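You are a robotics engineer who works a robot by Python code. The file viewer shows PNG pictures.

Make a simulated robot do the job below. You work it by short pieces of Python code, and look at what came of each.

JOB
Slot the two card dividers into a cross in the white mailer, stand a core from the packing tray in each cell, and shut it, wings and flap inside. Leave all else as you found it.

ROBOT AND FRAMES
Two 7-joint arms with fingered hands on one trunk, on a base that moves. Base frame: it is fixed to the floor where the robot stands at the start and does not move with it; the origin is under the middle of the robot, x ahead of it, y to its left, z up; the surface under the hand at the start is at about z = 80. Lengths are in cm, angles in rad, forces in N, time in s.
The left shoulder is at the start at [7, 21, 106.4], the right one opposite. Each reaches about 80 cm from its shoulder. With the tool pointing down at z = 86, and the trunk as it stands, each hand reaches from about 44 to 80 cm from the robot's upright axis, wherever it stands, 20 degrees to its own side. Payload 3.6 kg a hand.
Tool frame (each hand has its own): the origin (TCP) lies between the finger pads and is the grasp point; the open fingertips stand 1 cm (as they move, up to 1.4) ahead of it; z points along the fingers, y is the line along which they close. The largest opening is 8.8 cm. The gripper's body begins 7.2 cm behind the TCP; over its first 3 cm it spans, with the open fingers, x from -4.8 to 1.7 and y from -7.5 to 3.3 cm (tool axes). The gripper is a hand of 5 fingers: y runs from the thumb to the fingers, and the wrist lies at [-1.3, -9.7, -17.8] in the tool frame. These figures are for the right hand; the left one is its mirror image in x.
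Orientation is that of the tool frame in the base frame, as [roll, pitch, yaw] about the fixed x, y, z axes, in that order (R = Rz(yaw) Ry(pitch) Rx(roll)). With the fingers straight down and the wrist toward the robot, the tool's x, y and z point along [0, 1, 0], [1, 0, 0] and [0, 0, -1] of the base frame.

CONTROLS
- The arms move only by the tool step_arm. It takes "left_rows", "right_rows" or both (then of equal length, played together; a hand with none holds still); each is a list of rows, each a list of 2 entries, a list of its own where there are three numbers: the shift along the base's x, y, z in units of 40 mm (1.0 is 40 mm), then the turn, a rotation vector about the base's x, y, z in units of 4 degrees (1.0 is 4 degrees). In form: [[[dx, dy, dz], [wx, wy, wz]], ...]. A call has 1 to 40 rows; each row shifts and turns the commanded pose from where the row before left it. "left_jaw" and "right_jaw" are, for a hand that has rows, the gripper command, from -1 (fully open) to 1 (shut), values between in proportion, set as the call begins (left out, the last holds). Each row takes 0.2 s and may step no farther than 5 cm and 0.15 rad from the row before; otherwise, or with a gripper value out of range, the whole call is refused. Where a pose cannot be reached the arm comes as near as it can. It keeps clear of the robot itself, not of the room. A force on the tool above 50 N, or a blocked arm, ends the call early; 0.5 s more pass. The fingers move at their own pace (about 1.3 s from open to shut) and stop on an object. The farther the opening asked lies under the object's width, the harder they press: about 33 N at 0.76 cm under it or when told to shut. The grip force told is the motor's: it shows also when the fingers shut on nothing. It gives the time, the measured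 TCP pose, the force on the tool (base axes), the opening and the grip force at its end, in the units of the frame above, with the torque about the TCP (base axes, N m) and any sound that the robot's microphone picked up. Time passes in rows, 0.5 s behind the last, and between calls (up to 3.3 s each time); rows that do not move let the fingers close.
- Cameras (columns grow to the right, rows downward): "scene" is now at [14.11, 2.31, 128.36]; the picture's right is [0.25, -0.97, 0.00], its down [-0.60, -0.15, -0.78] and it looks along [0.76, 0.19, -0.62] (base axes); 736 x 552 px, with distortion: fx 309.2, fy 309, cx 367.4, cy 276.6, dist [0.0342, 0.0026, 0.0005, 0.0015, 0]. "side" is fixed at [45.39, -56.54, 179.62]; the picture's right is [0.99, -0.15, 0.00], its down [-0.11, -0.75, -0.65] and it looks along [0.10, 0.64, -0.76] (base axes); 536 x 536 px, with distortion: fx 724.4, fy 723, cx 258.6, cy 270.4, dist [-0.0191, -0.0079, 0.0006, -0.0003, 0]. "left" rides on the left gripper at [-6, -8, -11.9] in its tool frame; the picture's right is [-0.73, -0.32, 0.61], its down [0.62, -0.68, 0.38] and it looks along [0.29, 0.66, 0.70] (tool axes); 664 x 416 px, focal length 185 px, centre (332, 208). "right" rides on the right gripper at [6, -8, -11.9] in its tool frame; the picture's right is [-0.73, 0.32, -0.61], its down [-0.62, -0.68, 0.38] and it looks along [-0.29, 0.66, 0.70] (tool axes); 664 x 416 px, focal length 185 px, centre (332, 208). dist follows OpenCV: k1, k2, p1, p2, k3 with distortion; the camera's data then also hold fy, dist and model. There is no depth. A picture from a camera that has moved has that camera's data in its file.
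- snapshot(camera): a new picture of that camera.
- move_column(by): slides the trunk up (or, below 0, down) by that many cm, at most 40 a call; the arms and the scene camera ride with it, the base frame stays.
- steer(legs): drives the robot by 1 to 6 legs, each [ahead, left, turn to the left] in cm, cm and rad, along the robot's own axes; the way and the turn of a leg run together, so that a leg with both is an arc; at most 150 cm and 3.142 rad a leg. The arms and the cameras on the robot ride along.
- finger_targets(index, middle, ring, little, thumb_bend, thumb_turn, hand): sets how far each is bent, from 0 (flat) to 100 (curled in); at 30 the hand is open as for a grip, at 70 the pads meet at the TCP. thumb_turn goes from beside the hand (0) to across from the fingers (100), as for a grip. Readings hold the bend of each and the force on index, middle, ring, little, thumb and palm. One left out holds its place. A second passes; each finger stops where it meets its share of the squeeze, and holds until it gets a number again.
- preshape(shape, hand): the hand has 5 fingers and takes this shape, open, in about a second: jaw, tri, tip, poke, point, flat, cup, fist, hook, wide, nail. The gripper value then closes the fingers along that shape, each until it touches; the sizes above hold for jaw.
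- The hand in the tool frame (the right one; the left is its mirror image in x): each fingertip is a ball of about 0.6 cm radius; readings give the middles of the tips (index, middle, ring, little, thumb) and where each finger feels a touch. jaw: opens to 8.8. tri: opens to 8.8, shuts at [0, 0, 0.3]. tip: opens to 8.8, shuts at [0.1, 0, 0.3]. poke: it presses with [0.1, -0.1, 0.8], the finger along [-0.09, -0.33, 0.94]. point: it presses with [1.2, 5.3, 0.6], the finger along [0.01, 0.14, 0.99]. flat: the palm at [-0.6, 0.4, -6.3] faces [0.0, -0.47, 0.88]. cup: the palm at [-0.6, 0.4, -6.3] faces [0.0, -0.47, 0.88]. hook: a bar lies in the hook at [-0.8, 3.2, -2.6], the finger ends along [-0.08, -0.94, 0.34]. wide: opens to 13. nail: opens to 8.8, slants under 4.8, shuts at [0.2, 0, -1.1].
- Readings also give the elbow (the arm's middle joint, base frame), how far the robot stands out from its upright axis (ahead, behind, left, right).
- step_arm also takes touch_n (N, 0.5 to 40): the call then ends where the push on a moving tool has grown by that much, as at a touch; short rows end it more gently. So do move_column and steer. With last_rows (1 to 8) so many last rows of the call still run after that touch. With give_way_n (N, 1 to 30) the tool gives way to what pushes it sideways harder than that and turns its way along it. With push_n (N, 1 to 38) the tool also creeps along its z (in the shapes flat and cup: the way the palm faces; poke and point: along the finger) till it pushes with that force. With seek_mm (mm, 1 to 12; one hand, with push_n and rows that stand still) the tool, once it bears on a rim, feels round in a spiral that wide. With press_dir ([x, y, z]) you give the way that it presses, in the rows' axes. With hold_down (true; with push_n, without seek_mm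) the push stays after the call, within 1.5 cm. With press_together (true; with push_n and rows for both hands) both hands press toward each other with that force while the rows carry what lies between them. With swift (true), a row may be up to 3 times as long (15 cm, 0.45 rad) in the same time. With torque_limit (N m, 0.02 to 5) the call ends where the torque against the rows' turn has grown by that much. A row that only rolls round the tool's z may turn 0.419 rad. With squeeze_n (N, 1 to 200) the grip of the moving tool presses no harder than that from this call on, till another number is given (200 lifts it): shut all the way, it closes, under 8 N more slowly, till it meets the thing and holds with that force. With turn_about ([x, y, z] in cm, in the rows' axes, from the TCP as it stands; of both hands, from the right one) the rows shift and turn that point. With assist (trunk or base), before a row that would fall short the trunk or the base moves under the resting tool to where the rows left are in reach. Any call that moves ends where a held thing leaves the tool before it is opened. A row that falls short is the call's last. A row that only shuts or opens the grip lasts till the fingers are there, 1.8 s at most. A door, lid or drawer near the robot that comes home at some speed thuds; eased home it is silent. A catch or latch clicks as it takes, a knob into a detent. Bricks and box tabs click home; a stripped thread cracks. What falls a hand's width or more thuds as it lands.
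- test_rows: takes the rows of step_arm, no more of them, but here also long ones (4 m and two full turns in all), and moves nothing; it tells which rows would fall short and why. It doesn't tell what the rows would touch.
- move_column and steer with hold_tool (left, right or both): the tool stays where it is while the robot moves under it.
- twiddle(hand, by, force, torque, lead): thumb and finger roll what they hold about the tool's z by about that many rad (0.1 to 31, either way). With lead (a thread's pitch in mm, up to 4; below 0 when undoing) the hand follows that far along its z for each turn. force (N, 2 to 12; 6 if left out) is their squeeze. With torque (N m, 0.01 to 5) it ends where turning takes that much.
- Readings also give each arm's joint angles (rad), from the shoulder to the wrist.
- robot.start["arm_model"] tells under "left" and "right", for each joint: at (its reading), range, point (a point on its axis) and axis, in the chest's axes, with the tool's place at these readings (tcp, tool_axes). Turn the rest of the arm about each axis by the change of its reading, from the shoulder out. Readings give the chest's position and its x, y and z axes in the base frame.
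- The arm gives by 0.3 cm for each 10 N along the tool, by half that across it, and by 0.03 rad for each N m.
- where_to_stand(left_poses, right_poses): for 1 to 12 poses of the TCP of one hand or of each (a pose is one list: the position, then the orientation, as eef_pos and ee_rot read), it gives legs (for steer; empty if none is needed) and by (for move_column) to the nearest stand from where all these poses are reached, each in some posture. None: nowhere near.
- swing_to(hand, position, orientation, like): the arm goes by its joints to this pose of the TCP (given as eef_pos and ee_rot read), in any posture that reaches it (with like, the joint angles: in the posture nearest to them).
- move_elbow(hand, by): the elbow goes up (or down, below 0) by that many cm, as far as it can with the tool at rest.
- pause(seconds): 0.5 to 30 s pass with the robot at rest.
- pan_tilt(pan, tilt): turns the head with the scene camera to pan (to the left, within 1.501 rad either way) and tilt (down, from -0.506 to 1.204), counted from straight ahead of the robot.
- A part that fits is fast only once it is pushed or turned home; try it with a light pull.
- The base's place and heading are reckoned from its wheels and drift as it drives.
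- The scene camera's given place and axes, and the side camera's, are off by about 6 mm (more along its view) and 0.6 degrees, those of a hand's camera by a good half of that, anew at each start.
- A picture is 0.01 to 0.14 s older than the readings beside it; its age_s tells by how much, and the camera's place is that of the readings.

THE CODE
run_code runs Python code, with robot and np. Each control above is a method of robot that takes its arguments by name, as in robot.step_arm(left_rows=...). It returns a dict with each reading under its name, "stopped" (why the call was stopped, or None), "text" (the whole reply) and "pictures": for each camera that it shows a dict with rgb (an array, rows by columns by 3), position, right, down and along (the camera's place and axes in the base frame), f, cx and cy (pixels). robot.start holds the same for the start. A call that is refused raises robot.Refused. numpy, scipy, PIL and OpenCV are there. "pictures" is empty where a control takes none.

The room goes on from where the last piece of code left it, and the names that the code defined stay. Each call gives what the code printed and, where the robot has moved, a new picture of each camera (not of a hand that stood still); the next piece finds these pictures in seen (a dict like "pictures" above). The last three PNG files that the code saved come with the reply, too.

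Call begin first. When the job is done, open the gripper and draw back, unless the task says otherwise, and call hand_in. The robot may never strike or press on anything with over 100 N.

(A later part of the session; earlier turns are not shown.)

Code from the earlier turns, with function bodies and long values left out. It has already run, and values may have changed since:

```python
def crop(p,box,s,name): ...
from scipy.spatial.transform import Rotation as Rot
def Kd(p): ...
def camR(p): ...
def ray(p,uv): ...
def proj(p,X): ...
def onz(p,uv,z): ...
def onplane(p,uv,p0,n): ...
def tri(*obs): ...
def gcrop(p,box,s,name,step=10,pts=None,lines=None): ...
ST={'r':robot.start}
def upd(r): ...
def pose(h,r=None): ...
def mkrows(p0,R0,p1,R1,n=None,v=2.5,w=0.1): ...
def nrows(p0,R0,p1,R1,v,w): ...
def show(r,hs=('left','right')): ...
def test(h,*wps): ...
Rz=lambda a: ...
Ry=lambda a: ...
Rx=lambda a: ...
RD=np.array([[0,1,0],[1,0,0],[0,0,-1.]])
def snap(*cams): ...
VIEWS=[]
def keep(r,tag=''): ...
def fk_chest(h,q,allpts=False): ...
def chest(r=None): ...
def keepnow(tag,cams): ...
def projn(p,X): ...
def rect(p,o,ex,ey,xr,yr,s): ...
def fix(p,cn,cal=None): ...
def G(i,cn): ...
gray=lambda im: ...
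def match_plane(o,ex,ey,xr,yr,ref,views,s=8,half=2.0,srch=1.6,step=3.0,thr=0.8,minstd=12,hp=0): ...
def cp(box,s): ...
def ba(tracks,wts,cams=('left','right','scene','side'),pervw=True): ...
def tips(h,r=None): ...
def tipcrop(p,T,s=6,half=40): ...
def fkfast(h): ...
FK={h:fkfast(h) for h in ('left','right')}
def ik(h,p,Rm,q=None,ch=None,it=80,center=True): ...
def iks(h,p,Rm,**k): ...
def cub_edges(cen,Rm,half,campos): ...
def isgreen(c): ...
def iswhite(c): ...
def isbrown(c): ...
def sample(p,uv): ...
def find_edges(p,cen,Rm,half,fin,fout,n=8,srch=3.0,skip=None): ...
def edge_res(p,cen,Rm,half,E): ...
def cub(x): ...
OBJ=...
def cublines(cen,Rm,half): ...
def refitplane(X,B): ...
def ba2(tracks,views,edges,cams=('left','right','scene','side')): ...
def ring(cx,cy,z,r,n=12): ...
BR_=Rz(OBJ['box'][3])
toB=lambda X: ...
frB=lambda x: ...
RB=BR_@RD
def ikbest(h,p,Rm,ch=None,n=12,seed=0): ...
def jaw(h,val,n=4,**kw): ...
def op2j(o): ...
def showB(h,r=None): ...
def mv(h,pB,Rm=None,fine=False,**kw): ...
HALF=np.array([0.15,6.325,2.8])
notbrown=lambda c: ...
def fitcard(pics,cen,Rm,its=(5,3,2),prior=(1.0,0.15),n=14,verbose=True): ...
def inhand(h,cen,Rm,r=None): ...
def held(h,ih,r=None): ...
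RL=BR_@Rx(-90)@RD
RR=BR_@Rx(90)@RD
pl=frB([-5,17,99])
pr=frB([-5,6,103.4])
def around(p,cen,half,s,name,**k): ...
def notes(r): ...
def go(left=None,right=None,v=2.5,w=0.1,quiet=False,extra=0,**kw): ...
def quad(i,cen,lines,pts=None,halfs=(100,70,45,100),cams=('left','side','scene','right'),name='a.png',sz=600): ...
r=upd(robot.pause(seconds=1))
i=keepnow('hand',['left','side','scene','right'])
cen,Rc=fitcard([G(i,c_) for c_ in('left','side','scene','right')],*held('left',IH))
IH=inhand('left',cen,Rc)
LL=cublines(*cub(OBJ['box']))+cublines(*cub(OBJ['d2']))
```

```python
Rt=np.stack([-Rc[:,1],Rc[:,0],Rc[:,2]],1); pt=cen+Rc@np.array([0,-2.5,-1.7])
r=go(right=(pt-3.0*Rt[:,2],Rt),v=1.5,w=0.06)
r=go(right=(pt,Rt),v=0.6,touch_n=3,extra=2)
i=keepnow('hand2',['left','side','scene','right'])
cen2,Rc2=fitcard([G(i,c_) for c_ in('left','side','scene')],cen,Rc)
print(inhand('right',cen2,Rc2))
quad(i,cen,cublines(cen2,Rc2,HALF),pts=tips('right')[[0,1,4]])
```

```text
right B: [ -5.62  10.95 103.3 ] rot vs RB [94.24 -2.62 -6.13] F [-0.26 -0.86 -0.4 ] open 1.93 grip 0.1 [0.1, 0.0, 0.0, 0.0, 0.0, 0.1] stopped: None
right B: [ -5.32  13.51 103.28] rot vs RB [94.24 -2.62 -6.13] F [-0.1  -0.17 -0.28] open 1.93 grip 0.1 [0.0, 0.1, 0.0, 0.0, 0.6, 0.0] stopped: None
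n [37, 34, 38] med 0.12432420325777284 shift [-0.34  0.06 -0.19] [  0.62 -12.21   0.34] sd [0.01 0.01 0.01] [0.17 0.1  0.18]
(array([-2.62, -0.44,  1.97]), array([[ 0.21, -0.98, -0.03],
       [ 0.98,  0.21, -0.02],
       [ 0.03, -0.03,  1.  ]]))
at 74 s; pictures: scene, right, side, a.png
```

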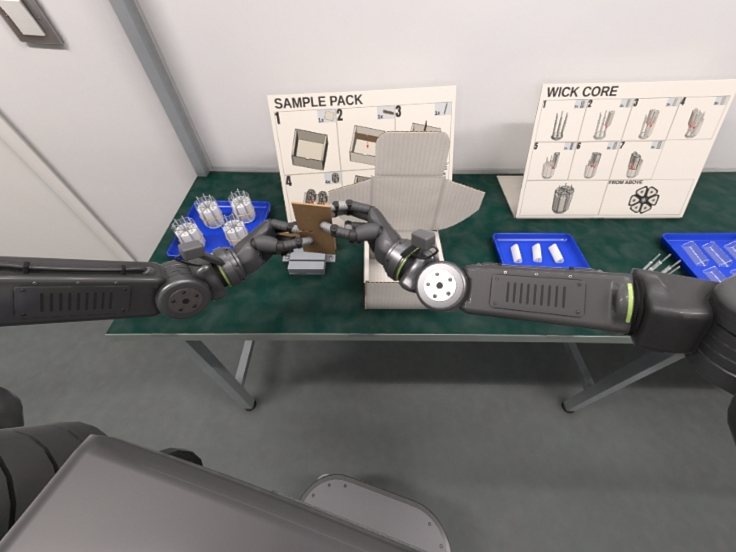

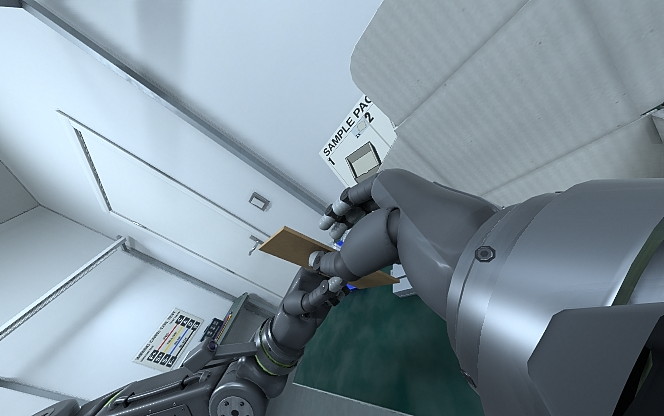

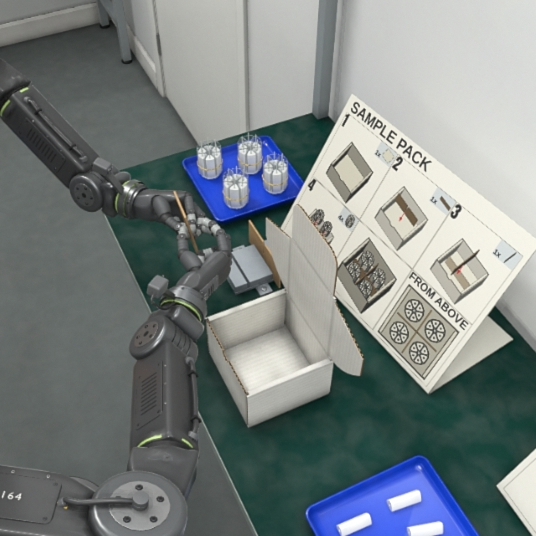

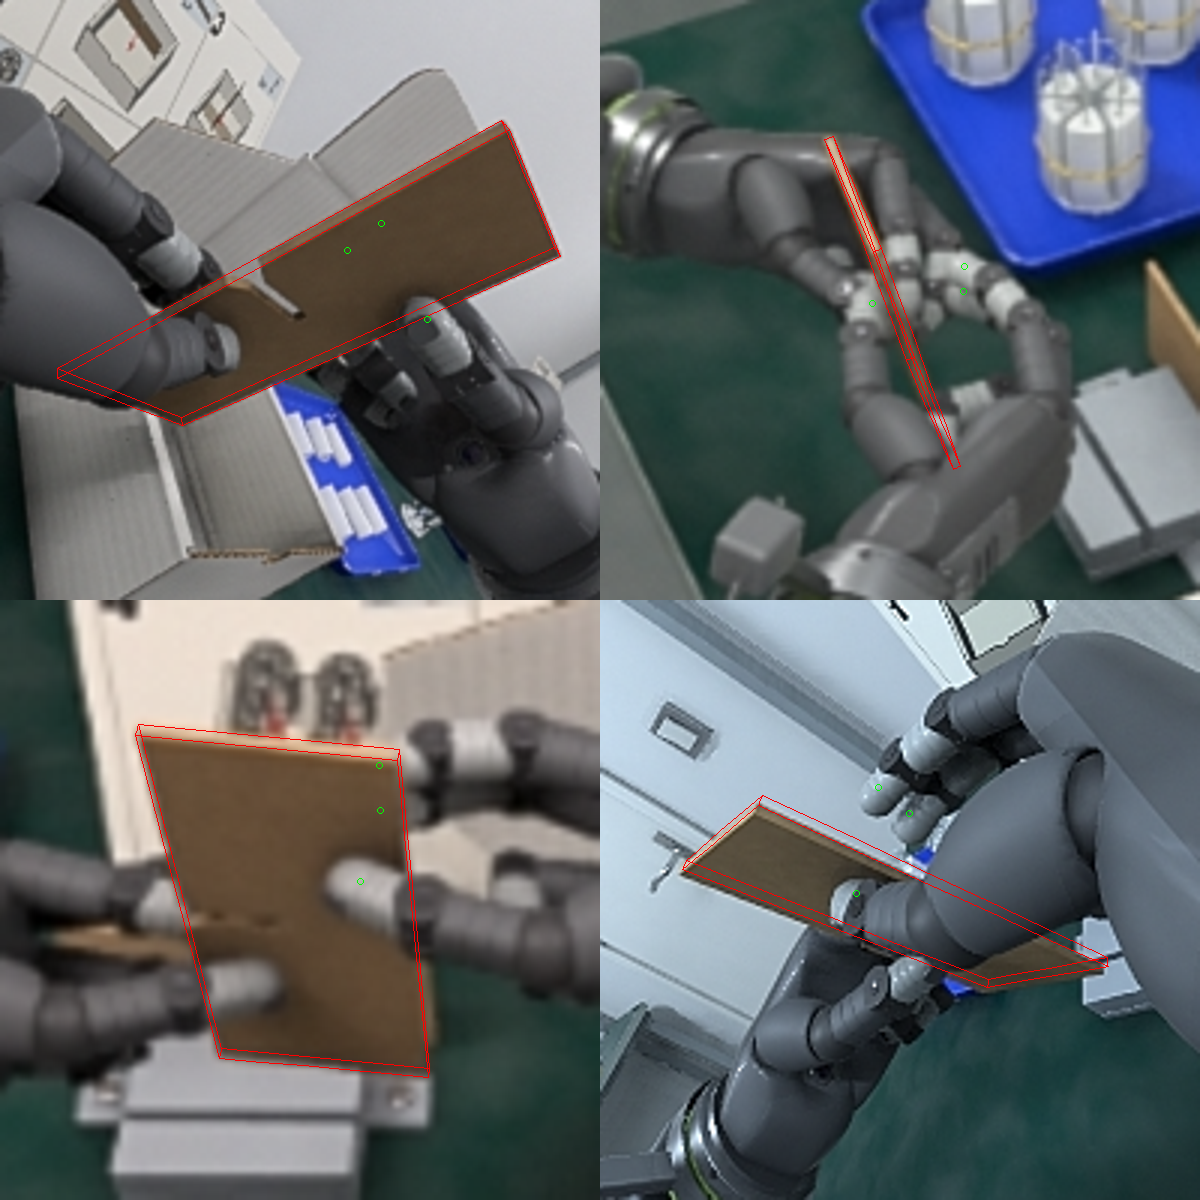

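```python
r=ST['r']
for k in r:
    if any(s in k for s in('fingertips','touch','finger forces','bend')): print(k,r[k])
r=upd(robot.pause(seconds=2))
for k in r:
    if any(s in k for s in('fingertips','touch','finger forces','bend')): print(k,r[k])
i=keepnow('hand2',['left','side','scene','right'])
cen2,Rc2=fitcard([G(i,c_) for c_ in('left','side','scene')],cen2,Rc2); print(inhand('left',cen2,Rc2))
```

```text
left_bend [70.0, 70.0, 100.0, 100.0, 70.0, 100.0]
left_finger forces [8.2, 5.8, 0.1, 0.1, 13.6, 0.0]
left_fingertips [[-0.57, 0.23, 0.39], [0.64, 0.58, 0.35], [2.14, -0.43, -5.51], [3.07, -0.43, -6.02], [0.24, -0.54, 0.23]]
left_touch [[-0.56, 0.06, 0.3], [0.72, 0.17, 0.36], None, None, [0.21, -0.21, 0.38]]
right_bend [61.0, 61.0, 95.0, 96.0, 61.0, 100.0]
right_finger forces [0.0, 0.1, 0.0, 0.0, 0.6, 0.0]
right_fingertips [[0.68, 1.63, 0.37], [-0.63, 1.6, 0.36], [-2.04, -0.6, -4.7], [-3.04, -0.7, -5.1], [-0.01, -1.71, 0.23]]
right_touch [None, None, None, None, [0.1, -1.05, 0.24]]
left_bend [70.0, 70.0, 100.0, 100.0, 70.0, 100.0]
left_finger forces [6.4, 7.3, 0.0, 0.1, 13.5, 0.0]
left_fingertips [[-0.64, 0.35, 0.3], [0.47, 0.5, 0.27], [2.14, -0.43, -5.51], [3.07, -0.43, -6.02], [-0.05, -0.64, 0.29]]
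left_touch [[-0.61, 0.0, 0.28], [0.48, 0.23, 0.25], None, None, [-0.03, -0.17, 0.3]]
right_bend [61.0, 61.0, 95.0, 96.0, 62.0, 100.0]
right_finger forces [0.0, 0.0, 0.0, 0.0, 0.1, 0.1]
right_fingertips [[0.68, 1.63, 0.37], [-0.63, 1.6, 0.36], [-2.04, -0.6, -4.7], [-3.04, -0.7, -5.1], [-0.01, -1.71, 0.23]]
n [37, 36, 34] med 0.14144490239929722 shift [-0.    0.08  0.17] [-2.88 -1.11  2.43] sd [0.01 0.02 0.01] [0.17 0.1  0.17]
(array([-1.91, -0.5 ,  1.42]), array([[-0.17,  0.98,  0.01],
       [ 0.98,  0.17,  0.04],
       [ 0.03,  0.02, -1.  ]]))
at 76 s; pictures: scene, side
```

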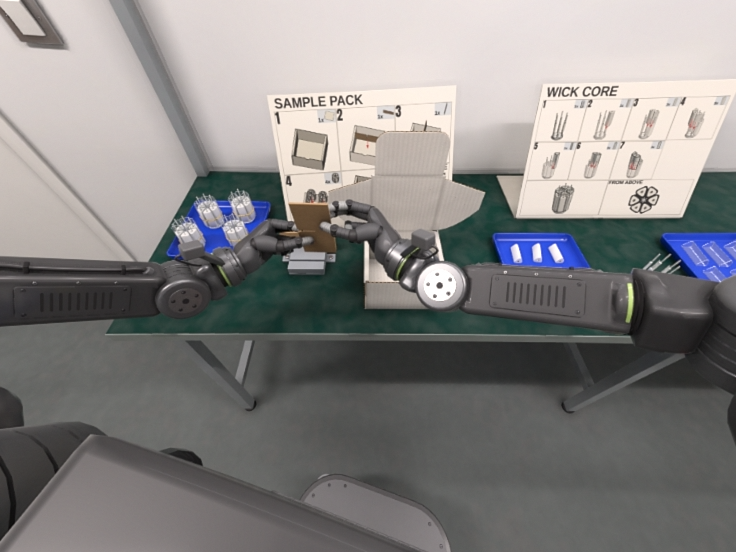

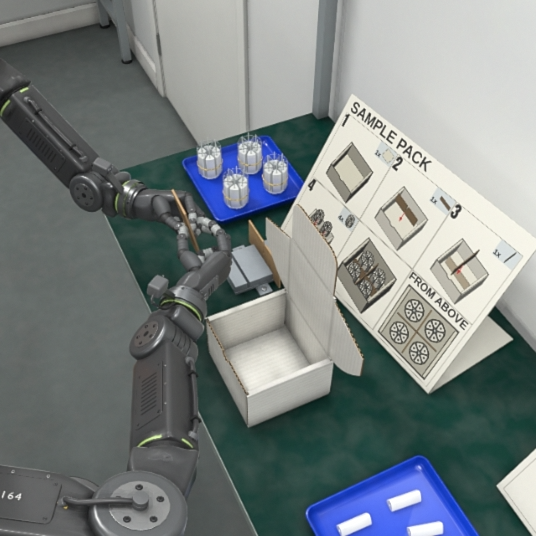

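```python
def fing(h,r=None):
    r=r or ST['r']; print(h,'open %.2f grip %.1f'%(r[h+'_opening'],r[h+'_grip_force']),'ff',r[h+'_finger forces'],'tips',[r[h+'_fingertips'][k] for k in(0,1,4)],'bend',r[h+'_bend'],'F',np.array(r.get(h+'_mean force',r[h+'_force']))@BR_)
r=mv('right',toB(pose('right')[0])+[-0.2,0.3,0],None,v=0.5)
r=jaw('right',op2j(0.08),n=6); fing('right'); fing('left'); notes(r)
r=upd(robot.pause(seconds=1)); fing('right'); fing('left')
```

```text
right B: [ -5.66  13.81 103.35] rot vs RB [94.24 -2.62 -6.13] F [-0.06 -1.24 -0.3 ] open 1.93 grip 0.0 [0.1, 0.1, 0.0, 0.0, 0.0, 0.0] stopped: None
right open 0.01 grip 33.3 ff [16.3, 16.8, 0.1, 0.1, 32.0, 0.0] tips [[0.73, 0.52, 0.3], [-0.72, 0.63, 0.28], [0.02, -0.43, 0.2]] bend [70.0, 70.0, 100.0, 100.0, 73.0, 100.0] F [ 0.39 -0.05  0.19]
left open 0.00 grip 14.8 ff [7.0, 7.8, 0.1, 0.0, 15.4, 0.0] tips [[-0.54, 0.4, 0.43], [0.57, 0.43, 0.3], [-0.05, -0.64, 0.29]] bend [70.0, 71.0, 100.0, 100.0, 70.0, 100.0] F [-0.2   0.01 -0.11]
right open 0.01 grip 33.3 ff [16.3, 16.6, 0.0, 0.0, 32.0, 0.1] tips [[0.73, 0.52, 0.3], [-0.72, 0.63, 0.28], [0.02, -0.43, 0.2]] bend [70.0, 70.0, 100.0, 100.0, 73.0, 100.0] F [ 0.58 -0.09  0.43]
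left open 0.00 grip 14.7 ff [6.9, 7.9, 0.0, 0.0, 15.5, 0.0] tips [[-0.54, 0.4, 0.43], [0.57, 0.43, 0.3], [-0.05, -0.64, 0.29]] bend [70.0, 71.0, 100.0, 100.0, 70.0, 100.0] F [-0.62 -0.24 -0.22]
at 80 s; pictures: scene, right, side
```

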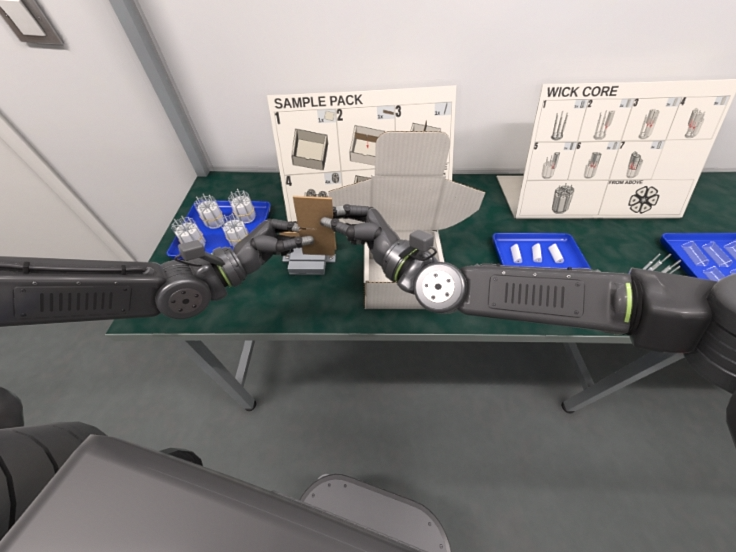

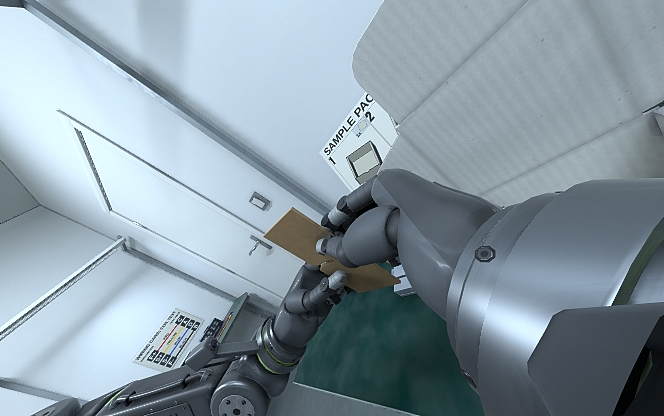

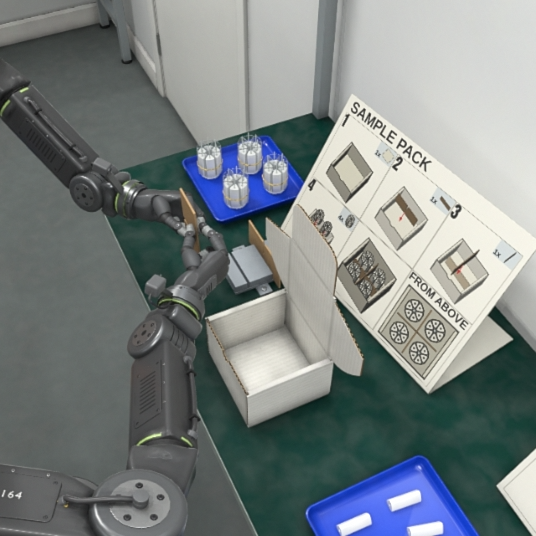

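```python
r=jaw('left',op2j(2.0),n=4); fing('left'); fing('right')
p,Rm=pose('left'); r=go(left=(p-4*Rm[:,2],None),v=1.0)
IHR=(np.array([-2.6,0,1.7]),np.array([[0,-1,0],[1,0,0],[0,0,1.]]))
def meas(h,ih,cams=('left','side','scene','right'),tag='m',verbose=False,its=(5,3,2)):
    i=keepnow(tag,cams); cen,Rc=fitcard([G(i,c_) for c_ in cams],*held(h,ih),verbose=verbose,its=its); ih=inhand(h,cen,Rc)
    R0=np.round(ih[1]); print('  in hand',ih[0],'tilt',np.degrees(Rot.from_matrix(ih[1]@R0.T).as_rotvec()),' B',toB(cen)); return i,ih,cen,Rc
for k in range(4):
    i,IHR,cen,Rc=meas('right',IHR,cams=('side','scene','left')); r=upd(robot.pause(seconds=2)); fing('right')
```

```text
left open 2.04 grip 0.1 ff [0.0, 0.1, 0.0, 0.0, 0.0, 0.1] tips [[-0.65, 1.61, 0.32], [0.72, 1.58, 0.36], [-0.08, -1.71, 0.24]] bend [60.0, 61.0, 95.0, 96.0, 60.0, 100.0] F [-0.14 -0.18  0.03]
right open 0.01 grip 32.8 ff [16.8, 16.3, 0.0, 0.0, 33.2, 0.1] tips [[0.73, 0.52, 0.3], [-0.89, 0.52, 0.25], [0.02, -0.43, 0.2]] bend [70.0, 70.0, 100.0, 100.0, 73.0, 100.0] F [0.2  0.17 0.05]
left B: [-5.1  21.24 99.07] rot vs RB [-90.1   -0.04   0.03] F [-0.64 -0.75 -0.4 ] open 2.04 grip 0.1 [0.0, 0.0, 0.0, 0.0, 0.0, 0.0] stopped: None
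  in hand [-2.41 -0.    1.59] tilt [ 7.59 -3.98 -0.01]  B [ -5.62  15.6  101.07]
right open 0.01 grip 33.0 ff [16.3, 16.6, 0.0, 0.1, 32.8, 0.0] tips [[0.73, 0.52, 0.3], [-0.61, 0.48, 0.32], [0.02, -0.43, 0.2]] bend [70.0, 70.0, 100.0, 100.0, 73.0, 100.0] F [ 0.09 -0.1  -0.13]
  in hand [-2.42  0.03  1.6 ] tilt [ 7.52 -4.02 -0.14]  B [ -5.59  15.6  101.05]
right open 0.01 grip 32.4 ff [16.5, 17.0, 0.0, 0.1, 33.5, 0.0] tips [[0.73, 0.52, 0.3], [-0.8, 0.48, 0.25], [0.02, -0.43, 0.2]] bend [70.0, 70.0, 100.0, 100.0, 73.0, 100.0] F [-0.07  0.07  0.04]
  in hand [-2.43  0.04  1.6 ] tilt [ 7.67 -4.03 -0.52]  B [ -5.58  15.6  101.05]
right open 0.01 grip 32.9 ff [16.5, 17.1, 0.1, 0.0, 33.5, 0.1] tips [[0.73, 0.52, 0.3], [-0.8, 0.48, 0.25], [0.02, -0.43, 0.2]] bend [70.0, 70.0, 100.0, 100.0, 73.0, 100.0] F [0.16 0.07 0.02]
  in hand [-2.42  0.04  1.6 ] tilt [ 7.66 -4.04 -0.5 ]  B [ -5.58  15.6  101.05]
right open 0.01 grip 33.0 ff [15.9, 16.6, 0.1, 0.0, 32.4, 0.0] tips [[0.73, 0.52, 0.3], [-0.8, 0.48, 0.25], [0.02, -0.43, 0.2]] bend [70.0, 70.0, 100.0, 100.0, 73.0, 100.0] F [0.05 0.08 0.16]
at 92 s; pictures: scene, left, side
```

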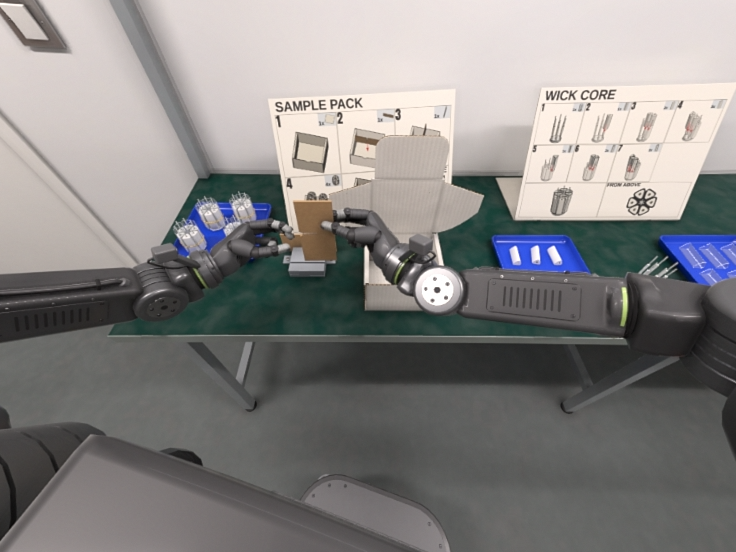

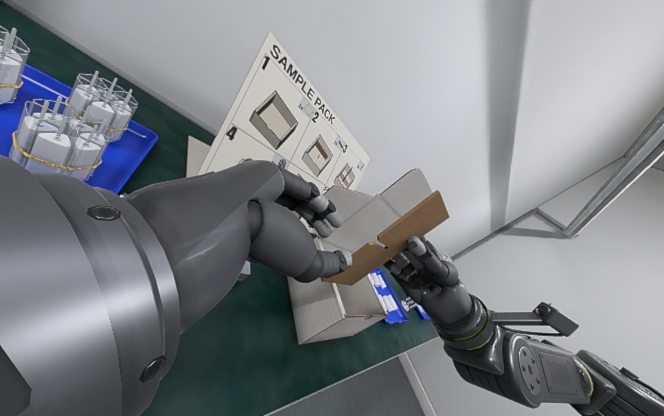

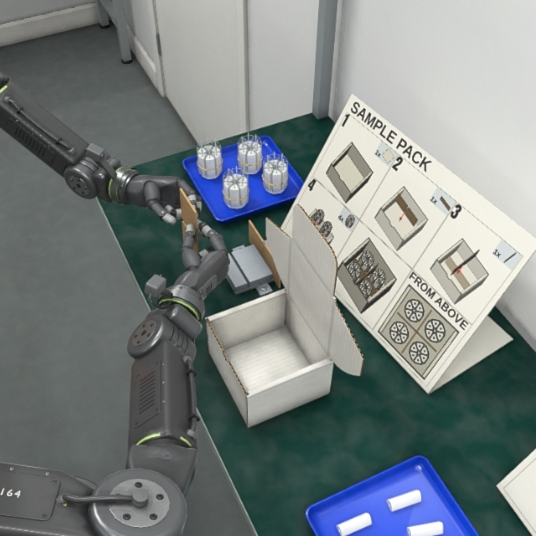

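```python
test('left',(frB([-3,25,99]),RB)); test('right',(frB([-10,-14,102]),BR_@Rz(45)@RD))
r=go(right=(frB([-9,0,104]),BR_@Rx(60)@RD),w=0.08)
r=go(left=(frB([-3,25,99]),RB),right=(frB([-8,-14,100]),BR_@Rz(45)@RD),w=0.07,extra=3)
print(r['left_joint angles'],r['right_joint angles'],r['chest position'])
```

```text
every row is in reach
left fingertips at the last pose, as now bent (base frame): [[47.3, 30.0, 98.8], [46.9, 31.4, 98.7], [44.4, 32.0, 103.8], [44.0, 32.9, 104.3], [43.9, 29.7, 98.9]]
every row is in reach
right fingertips at the last pose, as now bent (base frame): [[49.7, -8.3, 101.7], [51.0, -9.0, 101.7], [51.8, -10.4, 107.5], [52.6, -11.0, 107.9], [49.9, -9.5, 101.8]]
right B: [ -9.16  -0.   103.76] rot vs RB [60.16  0.36 -0.13] F [ 0.22  0.04 -0.1 ] open 0.01 grip 33.0 [16.0, 16.6, 0.0, 0.0, 32.4, 0.0] stopped: None
left B: [-3.11 24.96 99.26] rot vs RB [ 0.11 -0.03  0.12] F [-0.25 -0.03  0.33] open 2.04 grip 0.0 [0.1, 0.0, 0.0, 0.1, 0.0, 0.0] stopped: None
right B: [ -7.84 -14.07 100.23] rot vs RB [-0.07  0.01 45.39] F [ 0.05 -0.09 -0.09] open 0.01 grip 33.4 [15.6, 16.3, 0.0, 0.0, 31.9, 0.0] stopped: None
[-0.407, 2.454, 0.04, 2.309, 0.948, -0.646, 1.894] [2.011, 0.702, -2.131, 1.808, 1.963, -0.607, -0.194] [0.37, -0.04, 117.51]
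at 101 s; pictures: scene, right, left, side
```

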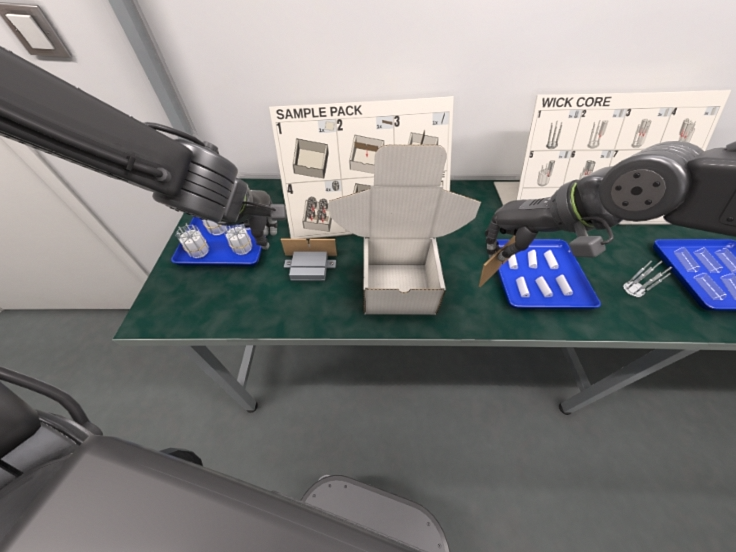

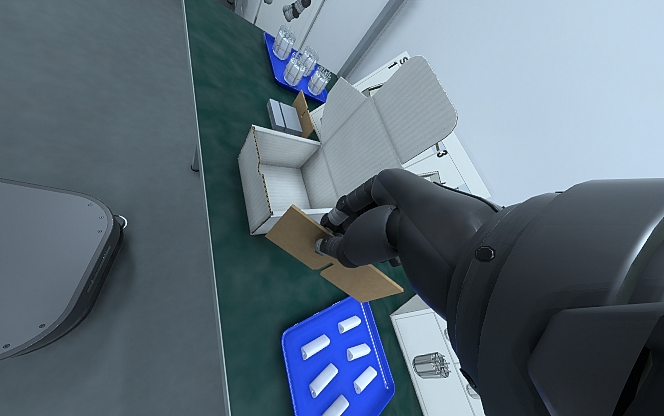

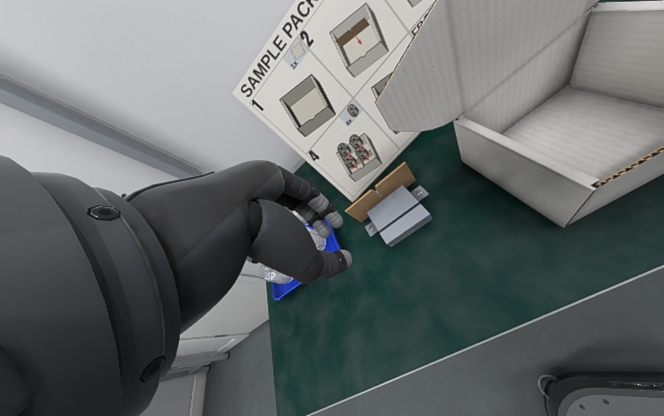

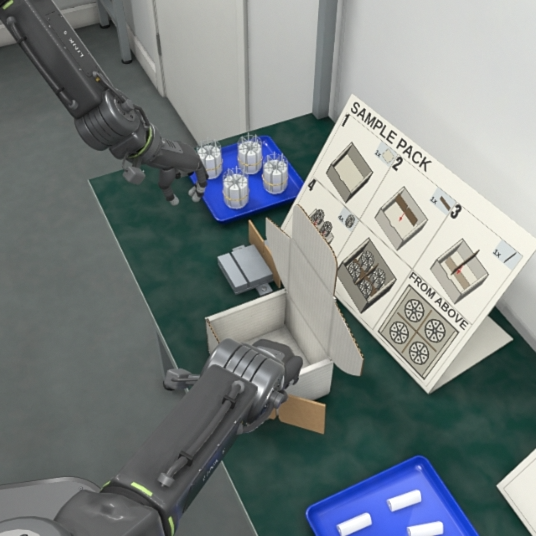

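```python
r=upd(robot.move_column(by=3)); print(r['chest position'],r['left_elbow'])
r=go(left=(frB([-3,28,106]),RB),right=(frB([-8,-20,102]),BR_@Rz(45)@RD))
q0=np.array(r['left_joint angles']); print(q0,r['left_elbow'])
s=ik('left',frB([-3,28,106]),RB,q=[1.45,1.3,-1.6,2.1,0.9,-1.2,1.25]); print(s['q'],s['ep'],s['m'])
def swingpath(h,q0,q1,n=7):
    c0,Rc_=chest()
    for t in np.linspace(0,1,n):
        p,Rm,pts,_=FK[h](q0+(q1-q0)*t); print('  tcp',toB(c0+Rc_@p),'wrist',toB(c0+Rc_@pts[5]),'elbow',toB(c0+Rc_@pts[3]))
swingpath('left',q0,s['q'])
```

```text
[0.32, -0.14, 120.37] [19.01, 40.16, 141.35]
left B: [ -3.07  28.1  106.13] rot vs RB [ 0.   -0.03  0.12] F [0.25 0.13 0.4 ] open 2.04 grip 0.1 [0.0, 0.0, 0.0, 0.0, 0.0, 0.0] stopped: None
right B: [ -7.91 -19.88 101.94] rot vs RB [-0.04 -0.05 45.39] F [ 0.33 -0.31 -0.6 ] open 0.01 grip 32.7 [15.4, 16.2, 0.0, 0.0, 31.6, 0.1] stopped: None
[-0.18  2.31 -0.04  2.3   1.19 -0.7   1.52] [13.48, 43.47, 140.44]
[ 1.87  1.45 -1.76  2.29  1.08 -1.35  1.18] 1.7763568394002505e-15 0.05919226105506814
  tcp [ -3.32  28.16 106.31] wrist [-13.05  29.39 124.08] elbow [-29.75  47.12 140.29]
  tcp [ -3.31  35.44 108.11] wrist [-14.21  35.3  125.23] elbow [-35.02  52.   137.24]
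  tcp [ -4.27  38.74 107.15] wrist [-15.19  38.68 124.26] elbow [-37.89  55.38 132.16]
  tcp [ -4.7   38.11 105.18] wrist [-15.16  39.15 122.55] elbow [-37.92  57.05 126.71]
  tcp [ -4.4   34.83 103.91] wrist [-14.23  37.06 121.53] elbow [-35.48  57.15 122.51]
  tcp [ -3.75  30.86 104.17] wrist [-13.17  33.37 121.97] elbow [-31.64  56.04 120.76]
  tcp [ -3.  28. 106.] wrist [-12.69  29.26 123.79] elbow [-27.81  54.25 121.92]
at 103 s; pictures: scene, right, left, side
```

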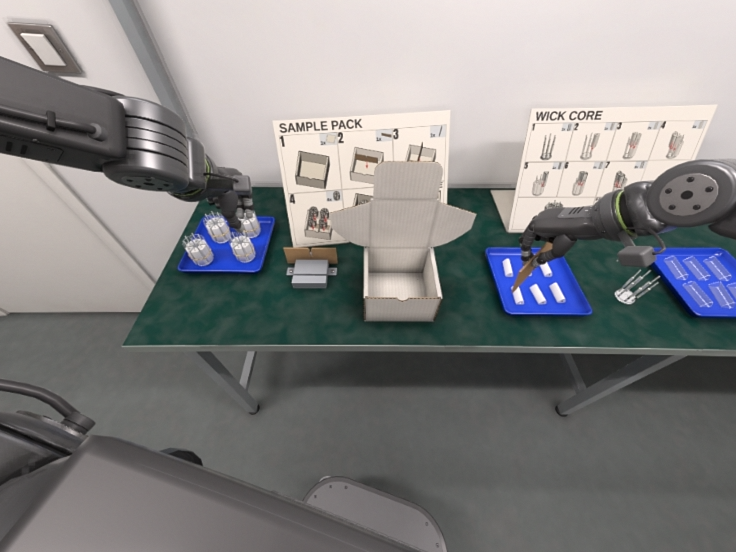

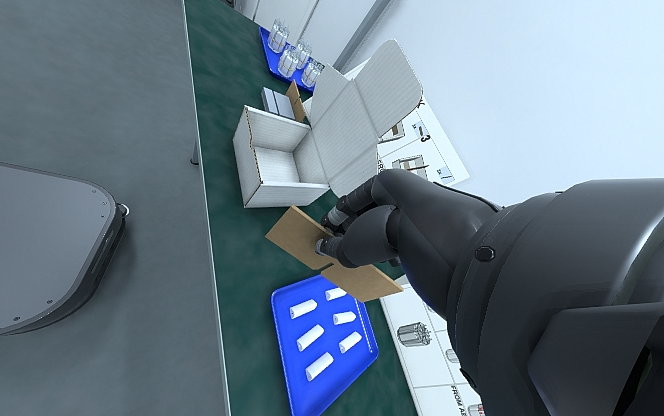

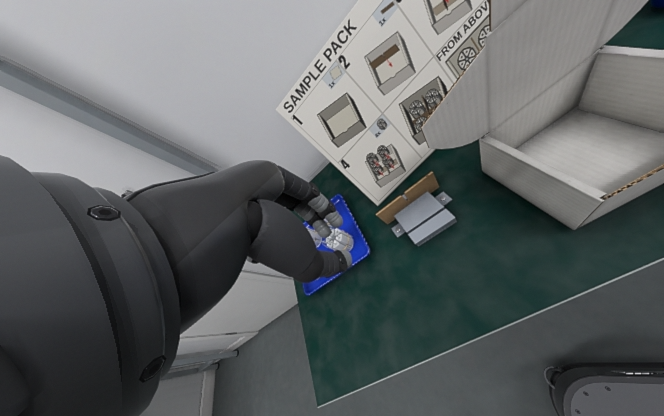

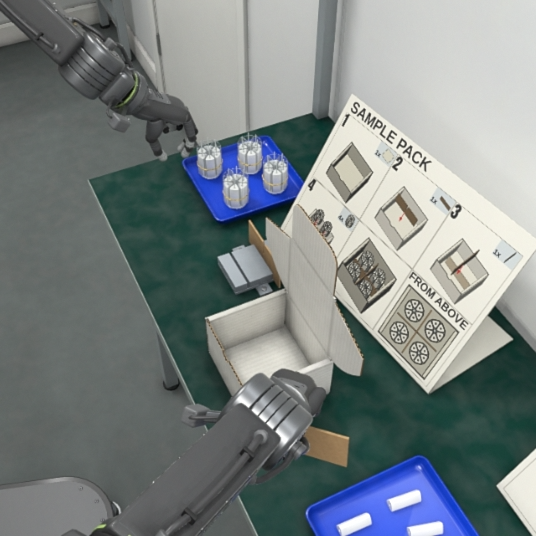

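```python
def swing(h,p,Rm,like):
    r=upd(robot.swing_to(hand=h,position=list(map(float,p)),orientation=Rot.from_matrix(Rm).as_euler('xyz').tolist(),like=list(map(float,like)))); showB(h); print(r[h+'_joint angles'],r['chest position']); return r
r=swing('left',frB([-2,28,103]),RB,s['q'])
r=mv('left',[7,25,92],RB)
r=mv('left',[9.45,23.3,87.7],RB,fine=True,v=1.2); print(r['left_joint angles'])
i=keepnow('pre',['left','side'])
quad(i,OBJ['d2'][:3],cublines(*cub(OBJ['d2'])),pts=tips('left')[[0,1,4]],cams=('left','side'),halfs=(90,55))
```

```text
left B: [ -2.08  28.02 102.94] rot vs RB [-0.06  0.21  0.29] F [ 0.38 -0.12 -0.9 ] open 2.04 grip 0.0 [0.0, 0.0, 0.1, 0.0, 0.0, 0.0] stopped: None
[1.456, 1.449, -1.471, 2.264, 0.958, -1.297, 1.197] [0.3, 0.09, 121.54]
left B: [ 7.06 24.98 92.13] rot vs RB [-0.23 -0.03 -0.28] F [-0.33  0.31 -0.6 ] open 2.04 grip 0.2 [0.0, 0.1, 0.0, 0.0, 0.0, 0.1] stopped: None
left B: [ 9.43 23.51 87.68] rot vs RB [-0.06  0.15  0.18] F [ 0.52  0.29 -0.14] open 2.04 grip 0.0 [0.0, 0.0, 0.0, 0.1, 0.0, 0.0] stopped: None
[1.213, 1.019, -1.562, 1.649, 0.723, -0.983, 1.234]
at 110 s; pictures: scene, left, side, a.png
```

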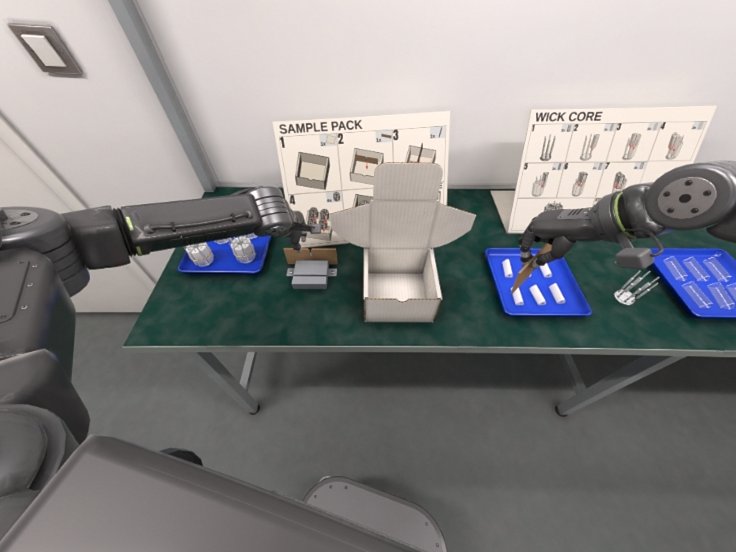

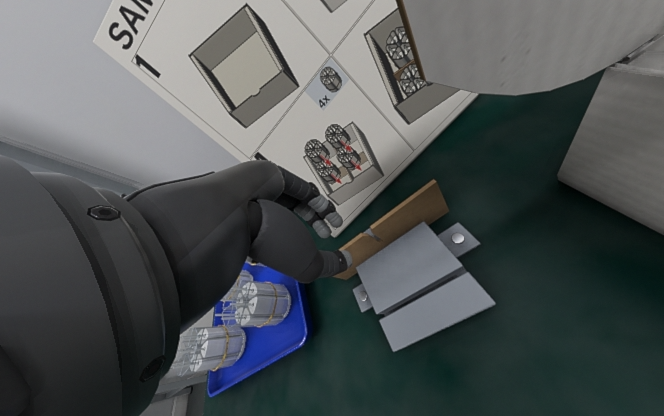

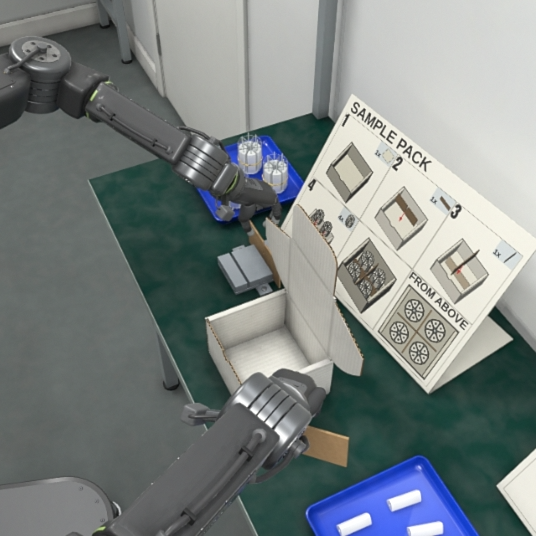

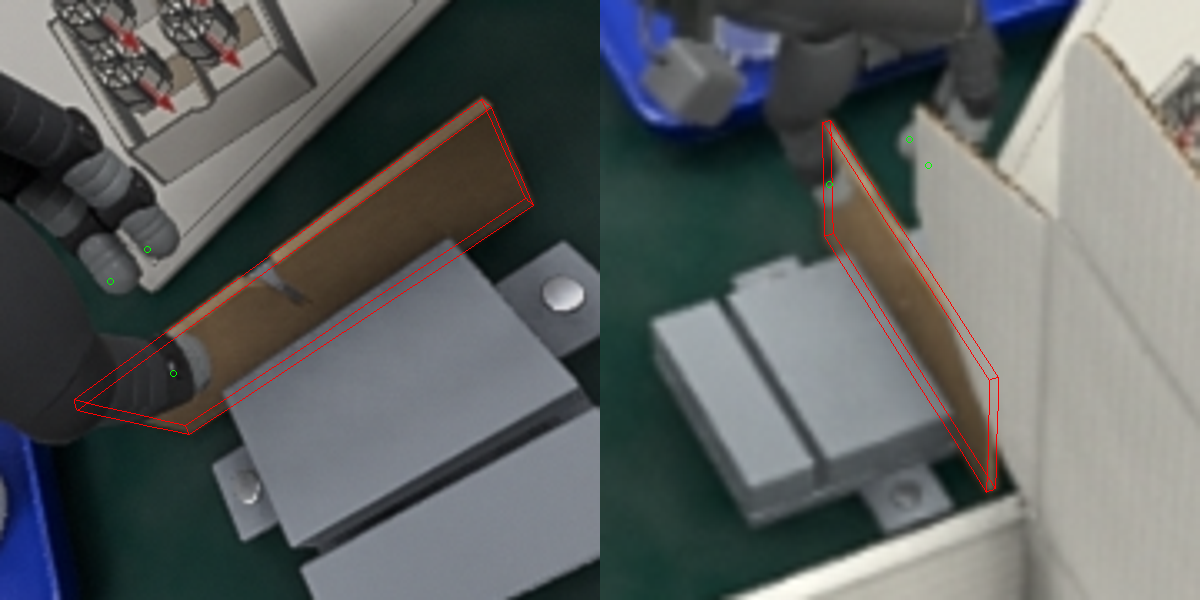

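```python
r=mv('left',[9.4,23.1,85.0],RB,v=0.7,touch_n=4)
r=jaw('left',op2j(0.08),n=6,squeeze_n=200); fing('left')
p,Rm=pose('left'); pb=toB(p); c_,R_,_=cub(OBJ['d2']); IHL=(Rm.T@(c_-p),Rm.T@R_)
r=mv('left',pb+[0,0,3.0],None,v=0.5,touch_n=5)
if not r['stopped']:
    r=mv('left',[5,25,92],None,v=1.5)
    r=mv('left',[-3,22,97],None,v=1.5,extra=3)
    IHL=(IHL[0],np.round(IHL[1]))
    for k in range(3):
        i,IHL,cen,Rc=meas('left',IHL,verbose=True,its=(6,4,2)); r=upd(robot.pause(seconds=1.5)); fing('left')
    quad(i,cen,cublines(cen,Rc,HALF))
```

```text
left B: [ 9.64 22.96 85.16] rot vs RB [-0.34 -0.38  0.3 ] F [-0.31 -1.37 -0.1 ] open 2.04 grip 0.0 [0.0, 0.1, 0.1, 0.1, 0.1, 0.0] stopped: None
left open 0.00 grip 33.4 ff [14.1, 16.2, 0.0, 0.1, 29.1, 0.0] tips [[-0.75, 0.37, 0.12], [0.77, 0.35, 0.25], [-0.07, -0.59, 0.1]] bend [71.0, 71.0, 100.0, 100.0, 68.0, 100.0] F [ 0.3  -0.01  0.08]
left B: [ 9.58 22.95 88.12] rot vs RB [-0.11 -0.38  0.24] F [-0.37 -0.2   0.3 ] open 0.00 grip 32.8 [14.4, 15.4, 0.1, 0.1, 29.7, 0.0] stopped: None
left B: [ 4.82 24.97 92.  ] rot vs RB [-0.11 -0.38  0.24] F [ 0.04 -0.22 -0.4 ] open 0.00 grip 32.8 [14.4, 15.3, 0.1, 0.0, 29.5, 0.1] stopped: None
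left B: [-2.98 22.09 96.94] rot vs RB [ 0.   -0.38  0.24] F [-0.61  0.05  0.4 ] open 0.00 grip 33.3 [14.3, 15.1, 0.1, 0.1, 29.5, 0.0] stopped: None
n [43, 36, 49, 32] med 0.25886012683105364 shift [-0.16 -0.04 -0.08] [-1.26  6.07  2.86] sd [0.01 0.01 0.02] [0.2  0.28 0.11]
  in hand [-1.97 -0.23  1.9 ] tilt [ 6.17  0.59 -2.85]  B [-3.19 20.12 95.04]
left open 0.00 grip 33.5 ff [14.2, 15.1, 0.0, 0.0, 29.4, 0.1] tips [[-0.69, 0.31, 0.3], [0.77, 0.35, 0.25], [-0.07, -0.59, 0.1]] bend [71.0, 71.0, 100.0, 100.0, 68.0, 100.0] F [-0.12  0.09  0.06]
n [42, 36, 50, 30] med 0.2384733102209247 shift [0.01 0.01 0.03] [-0.06  0.6   0.01] sd [0.01 0.01 0.03] [0.2  0.29 0.11]
  in hand [-1.96 -0.22  1.87] tilt [ 6.75  0.72 -2.86]  B [-3.17 20.11 95.07]
left open 0.00 grip 32.8 ff [14.1, 15.8, 0.2, 0.0, 29.7, 0.0] tips [[-0.7, 0.25, 0.18], [0.67, 0.17, 0.3], [-0.07, -0.59, 0.1]] bend [71.0, 71.0, 100.0, 100.0, 68.0, 100.0] F [ 0.17  0.04 -0.33]
n [42, 36, 49, 32] med 0.24774728820420475 shift [-0.02  0.   -0.  ] [ 0.03 -0.15 -0.21] sd [0.01 0.01 0.03] [0.2  0.26 0.11]
  in hand [-1.95 -0.24  1.87] tilt [ 6.6   0.71 -2.65]  B [-3.19 20.12 95.07]
left open 0.00 grip 33.2 ff [14.0, 15.7, 0.1, 0.0, 29.7, 0.0] tips [[-0.7, 0.25, 0.18], [0.67, 0.17, 0.3], [-0.07, -0.59, 0.1]] bend [71.0, 71.0, 100.0, 100.0, 68.0, 100.0] F [-0.02 -0.02  0.06]
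at 124 s; pictures: scene, left, side, a.png
```

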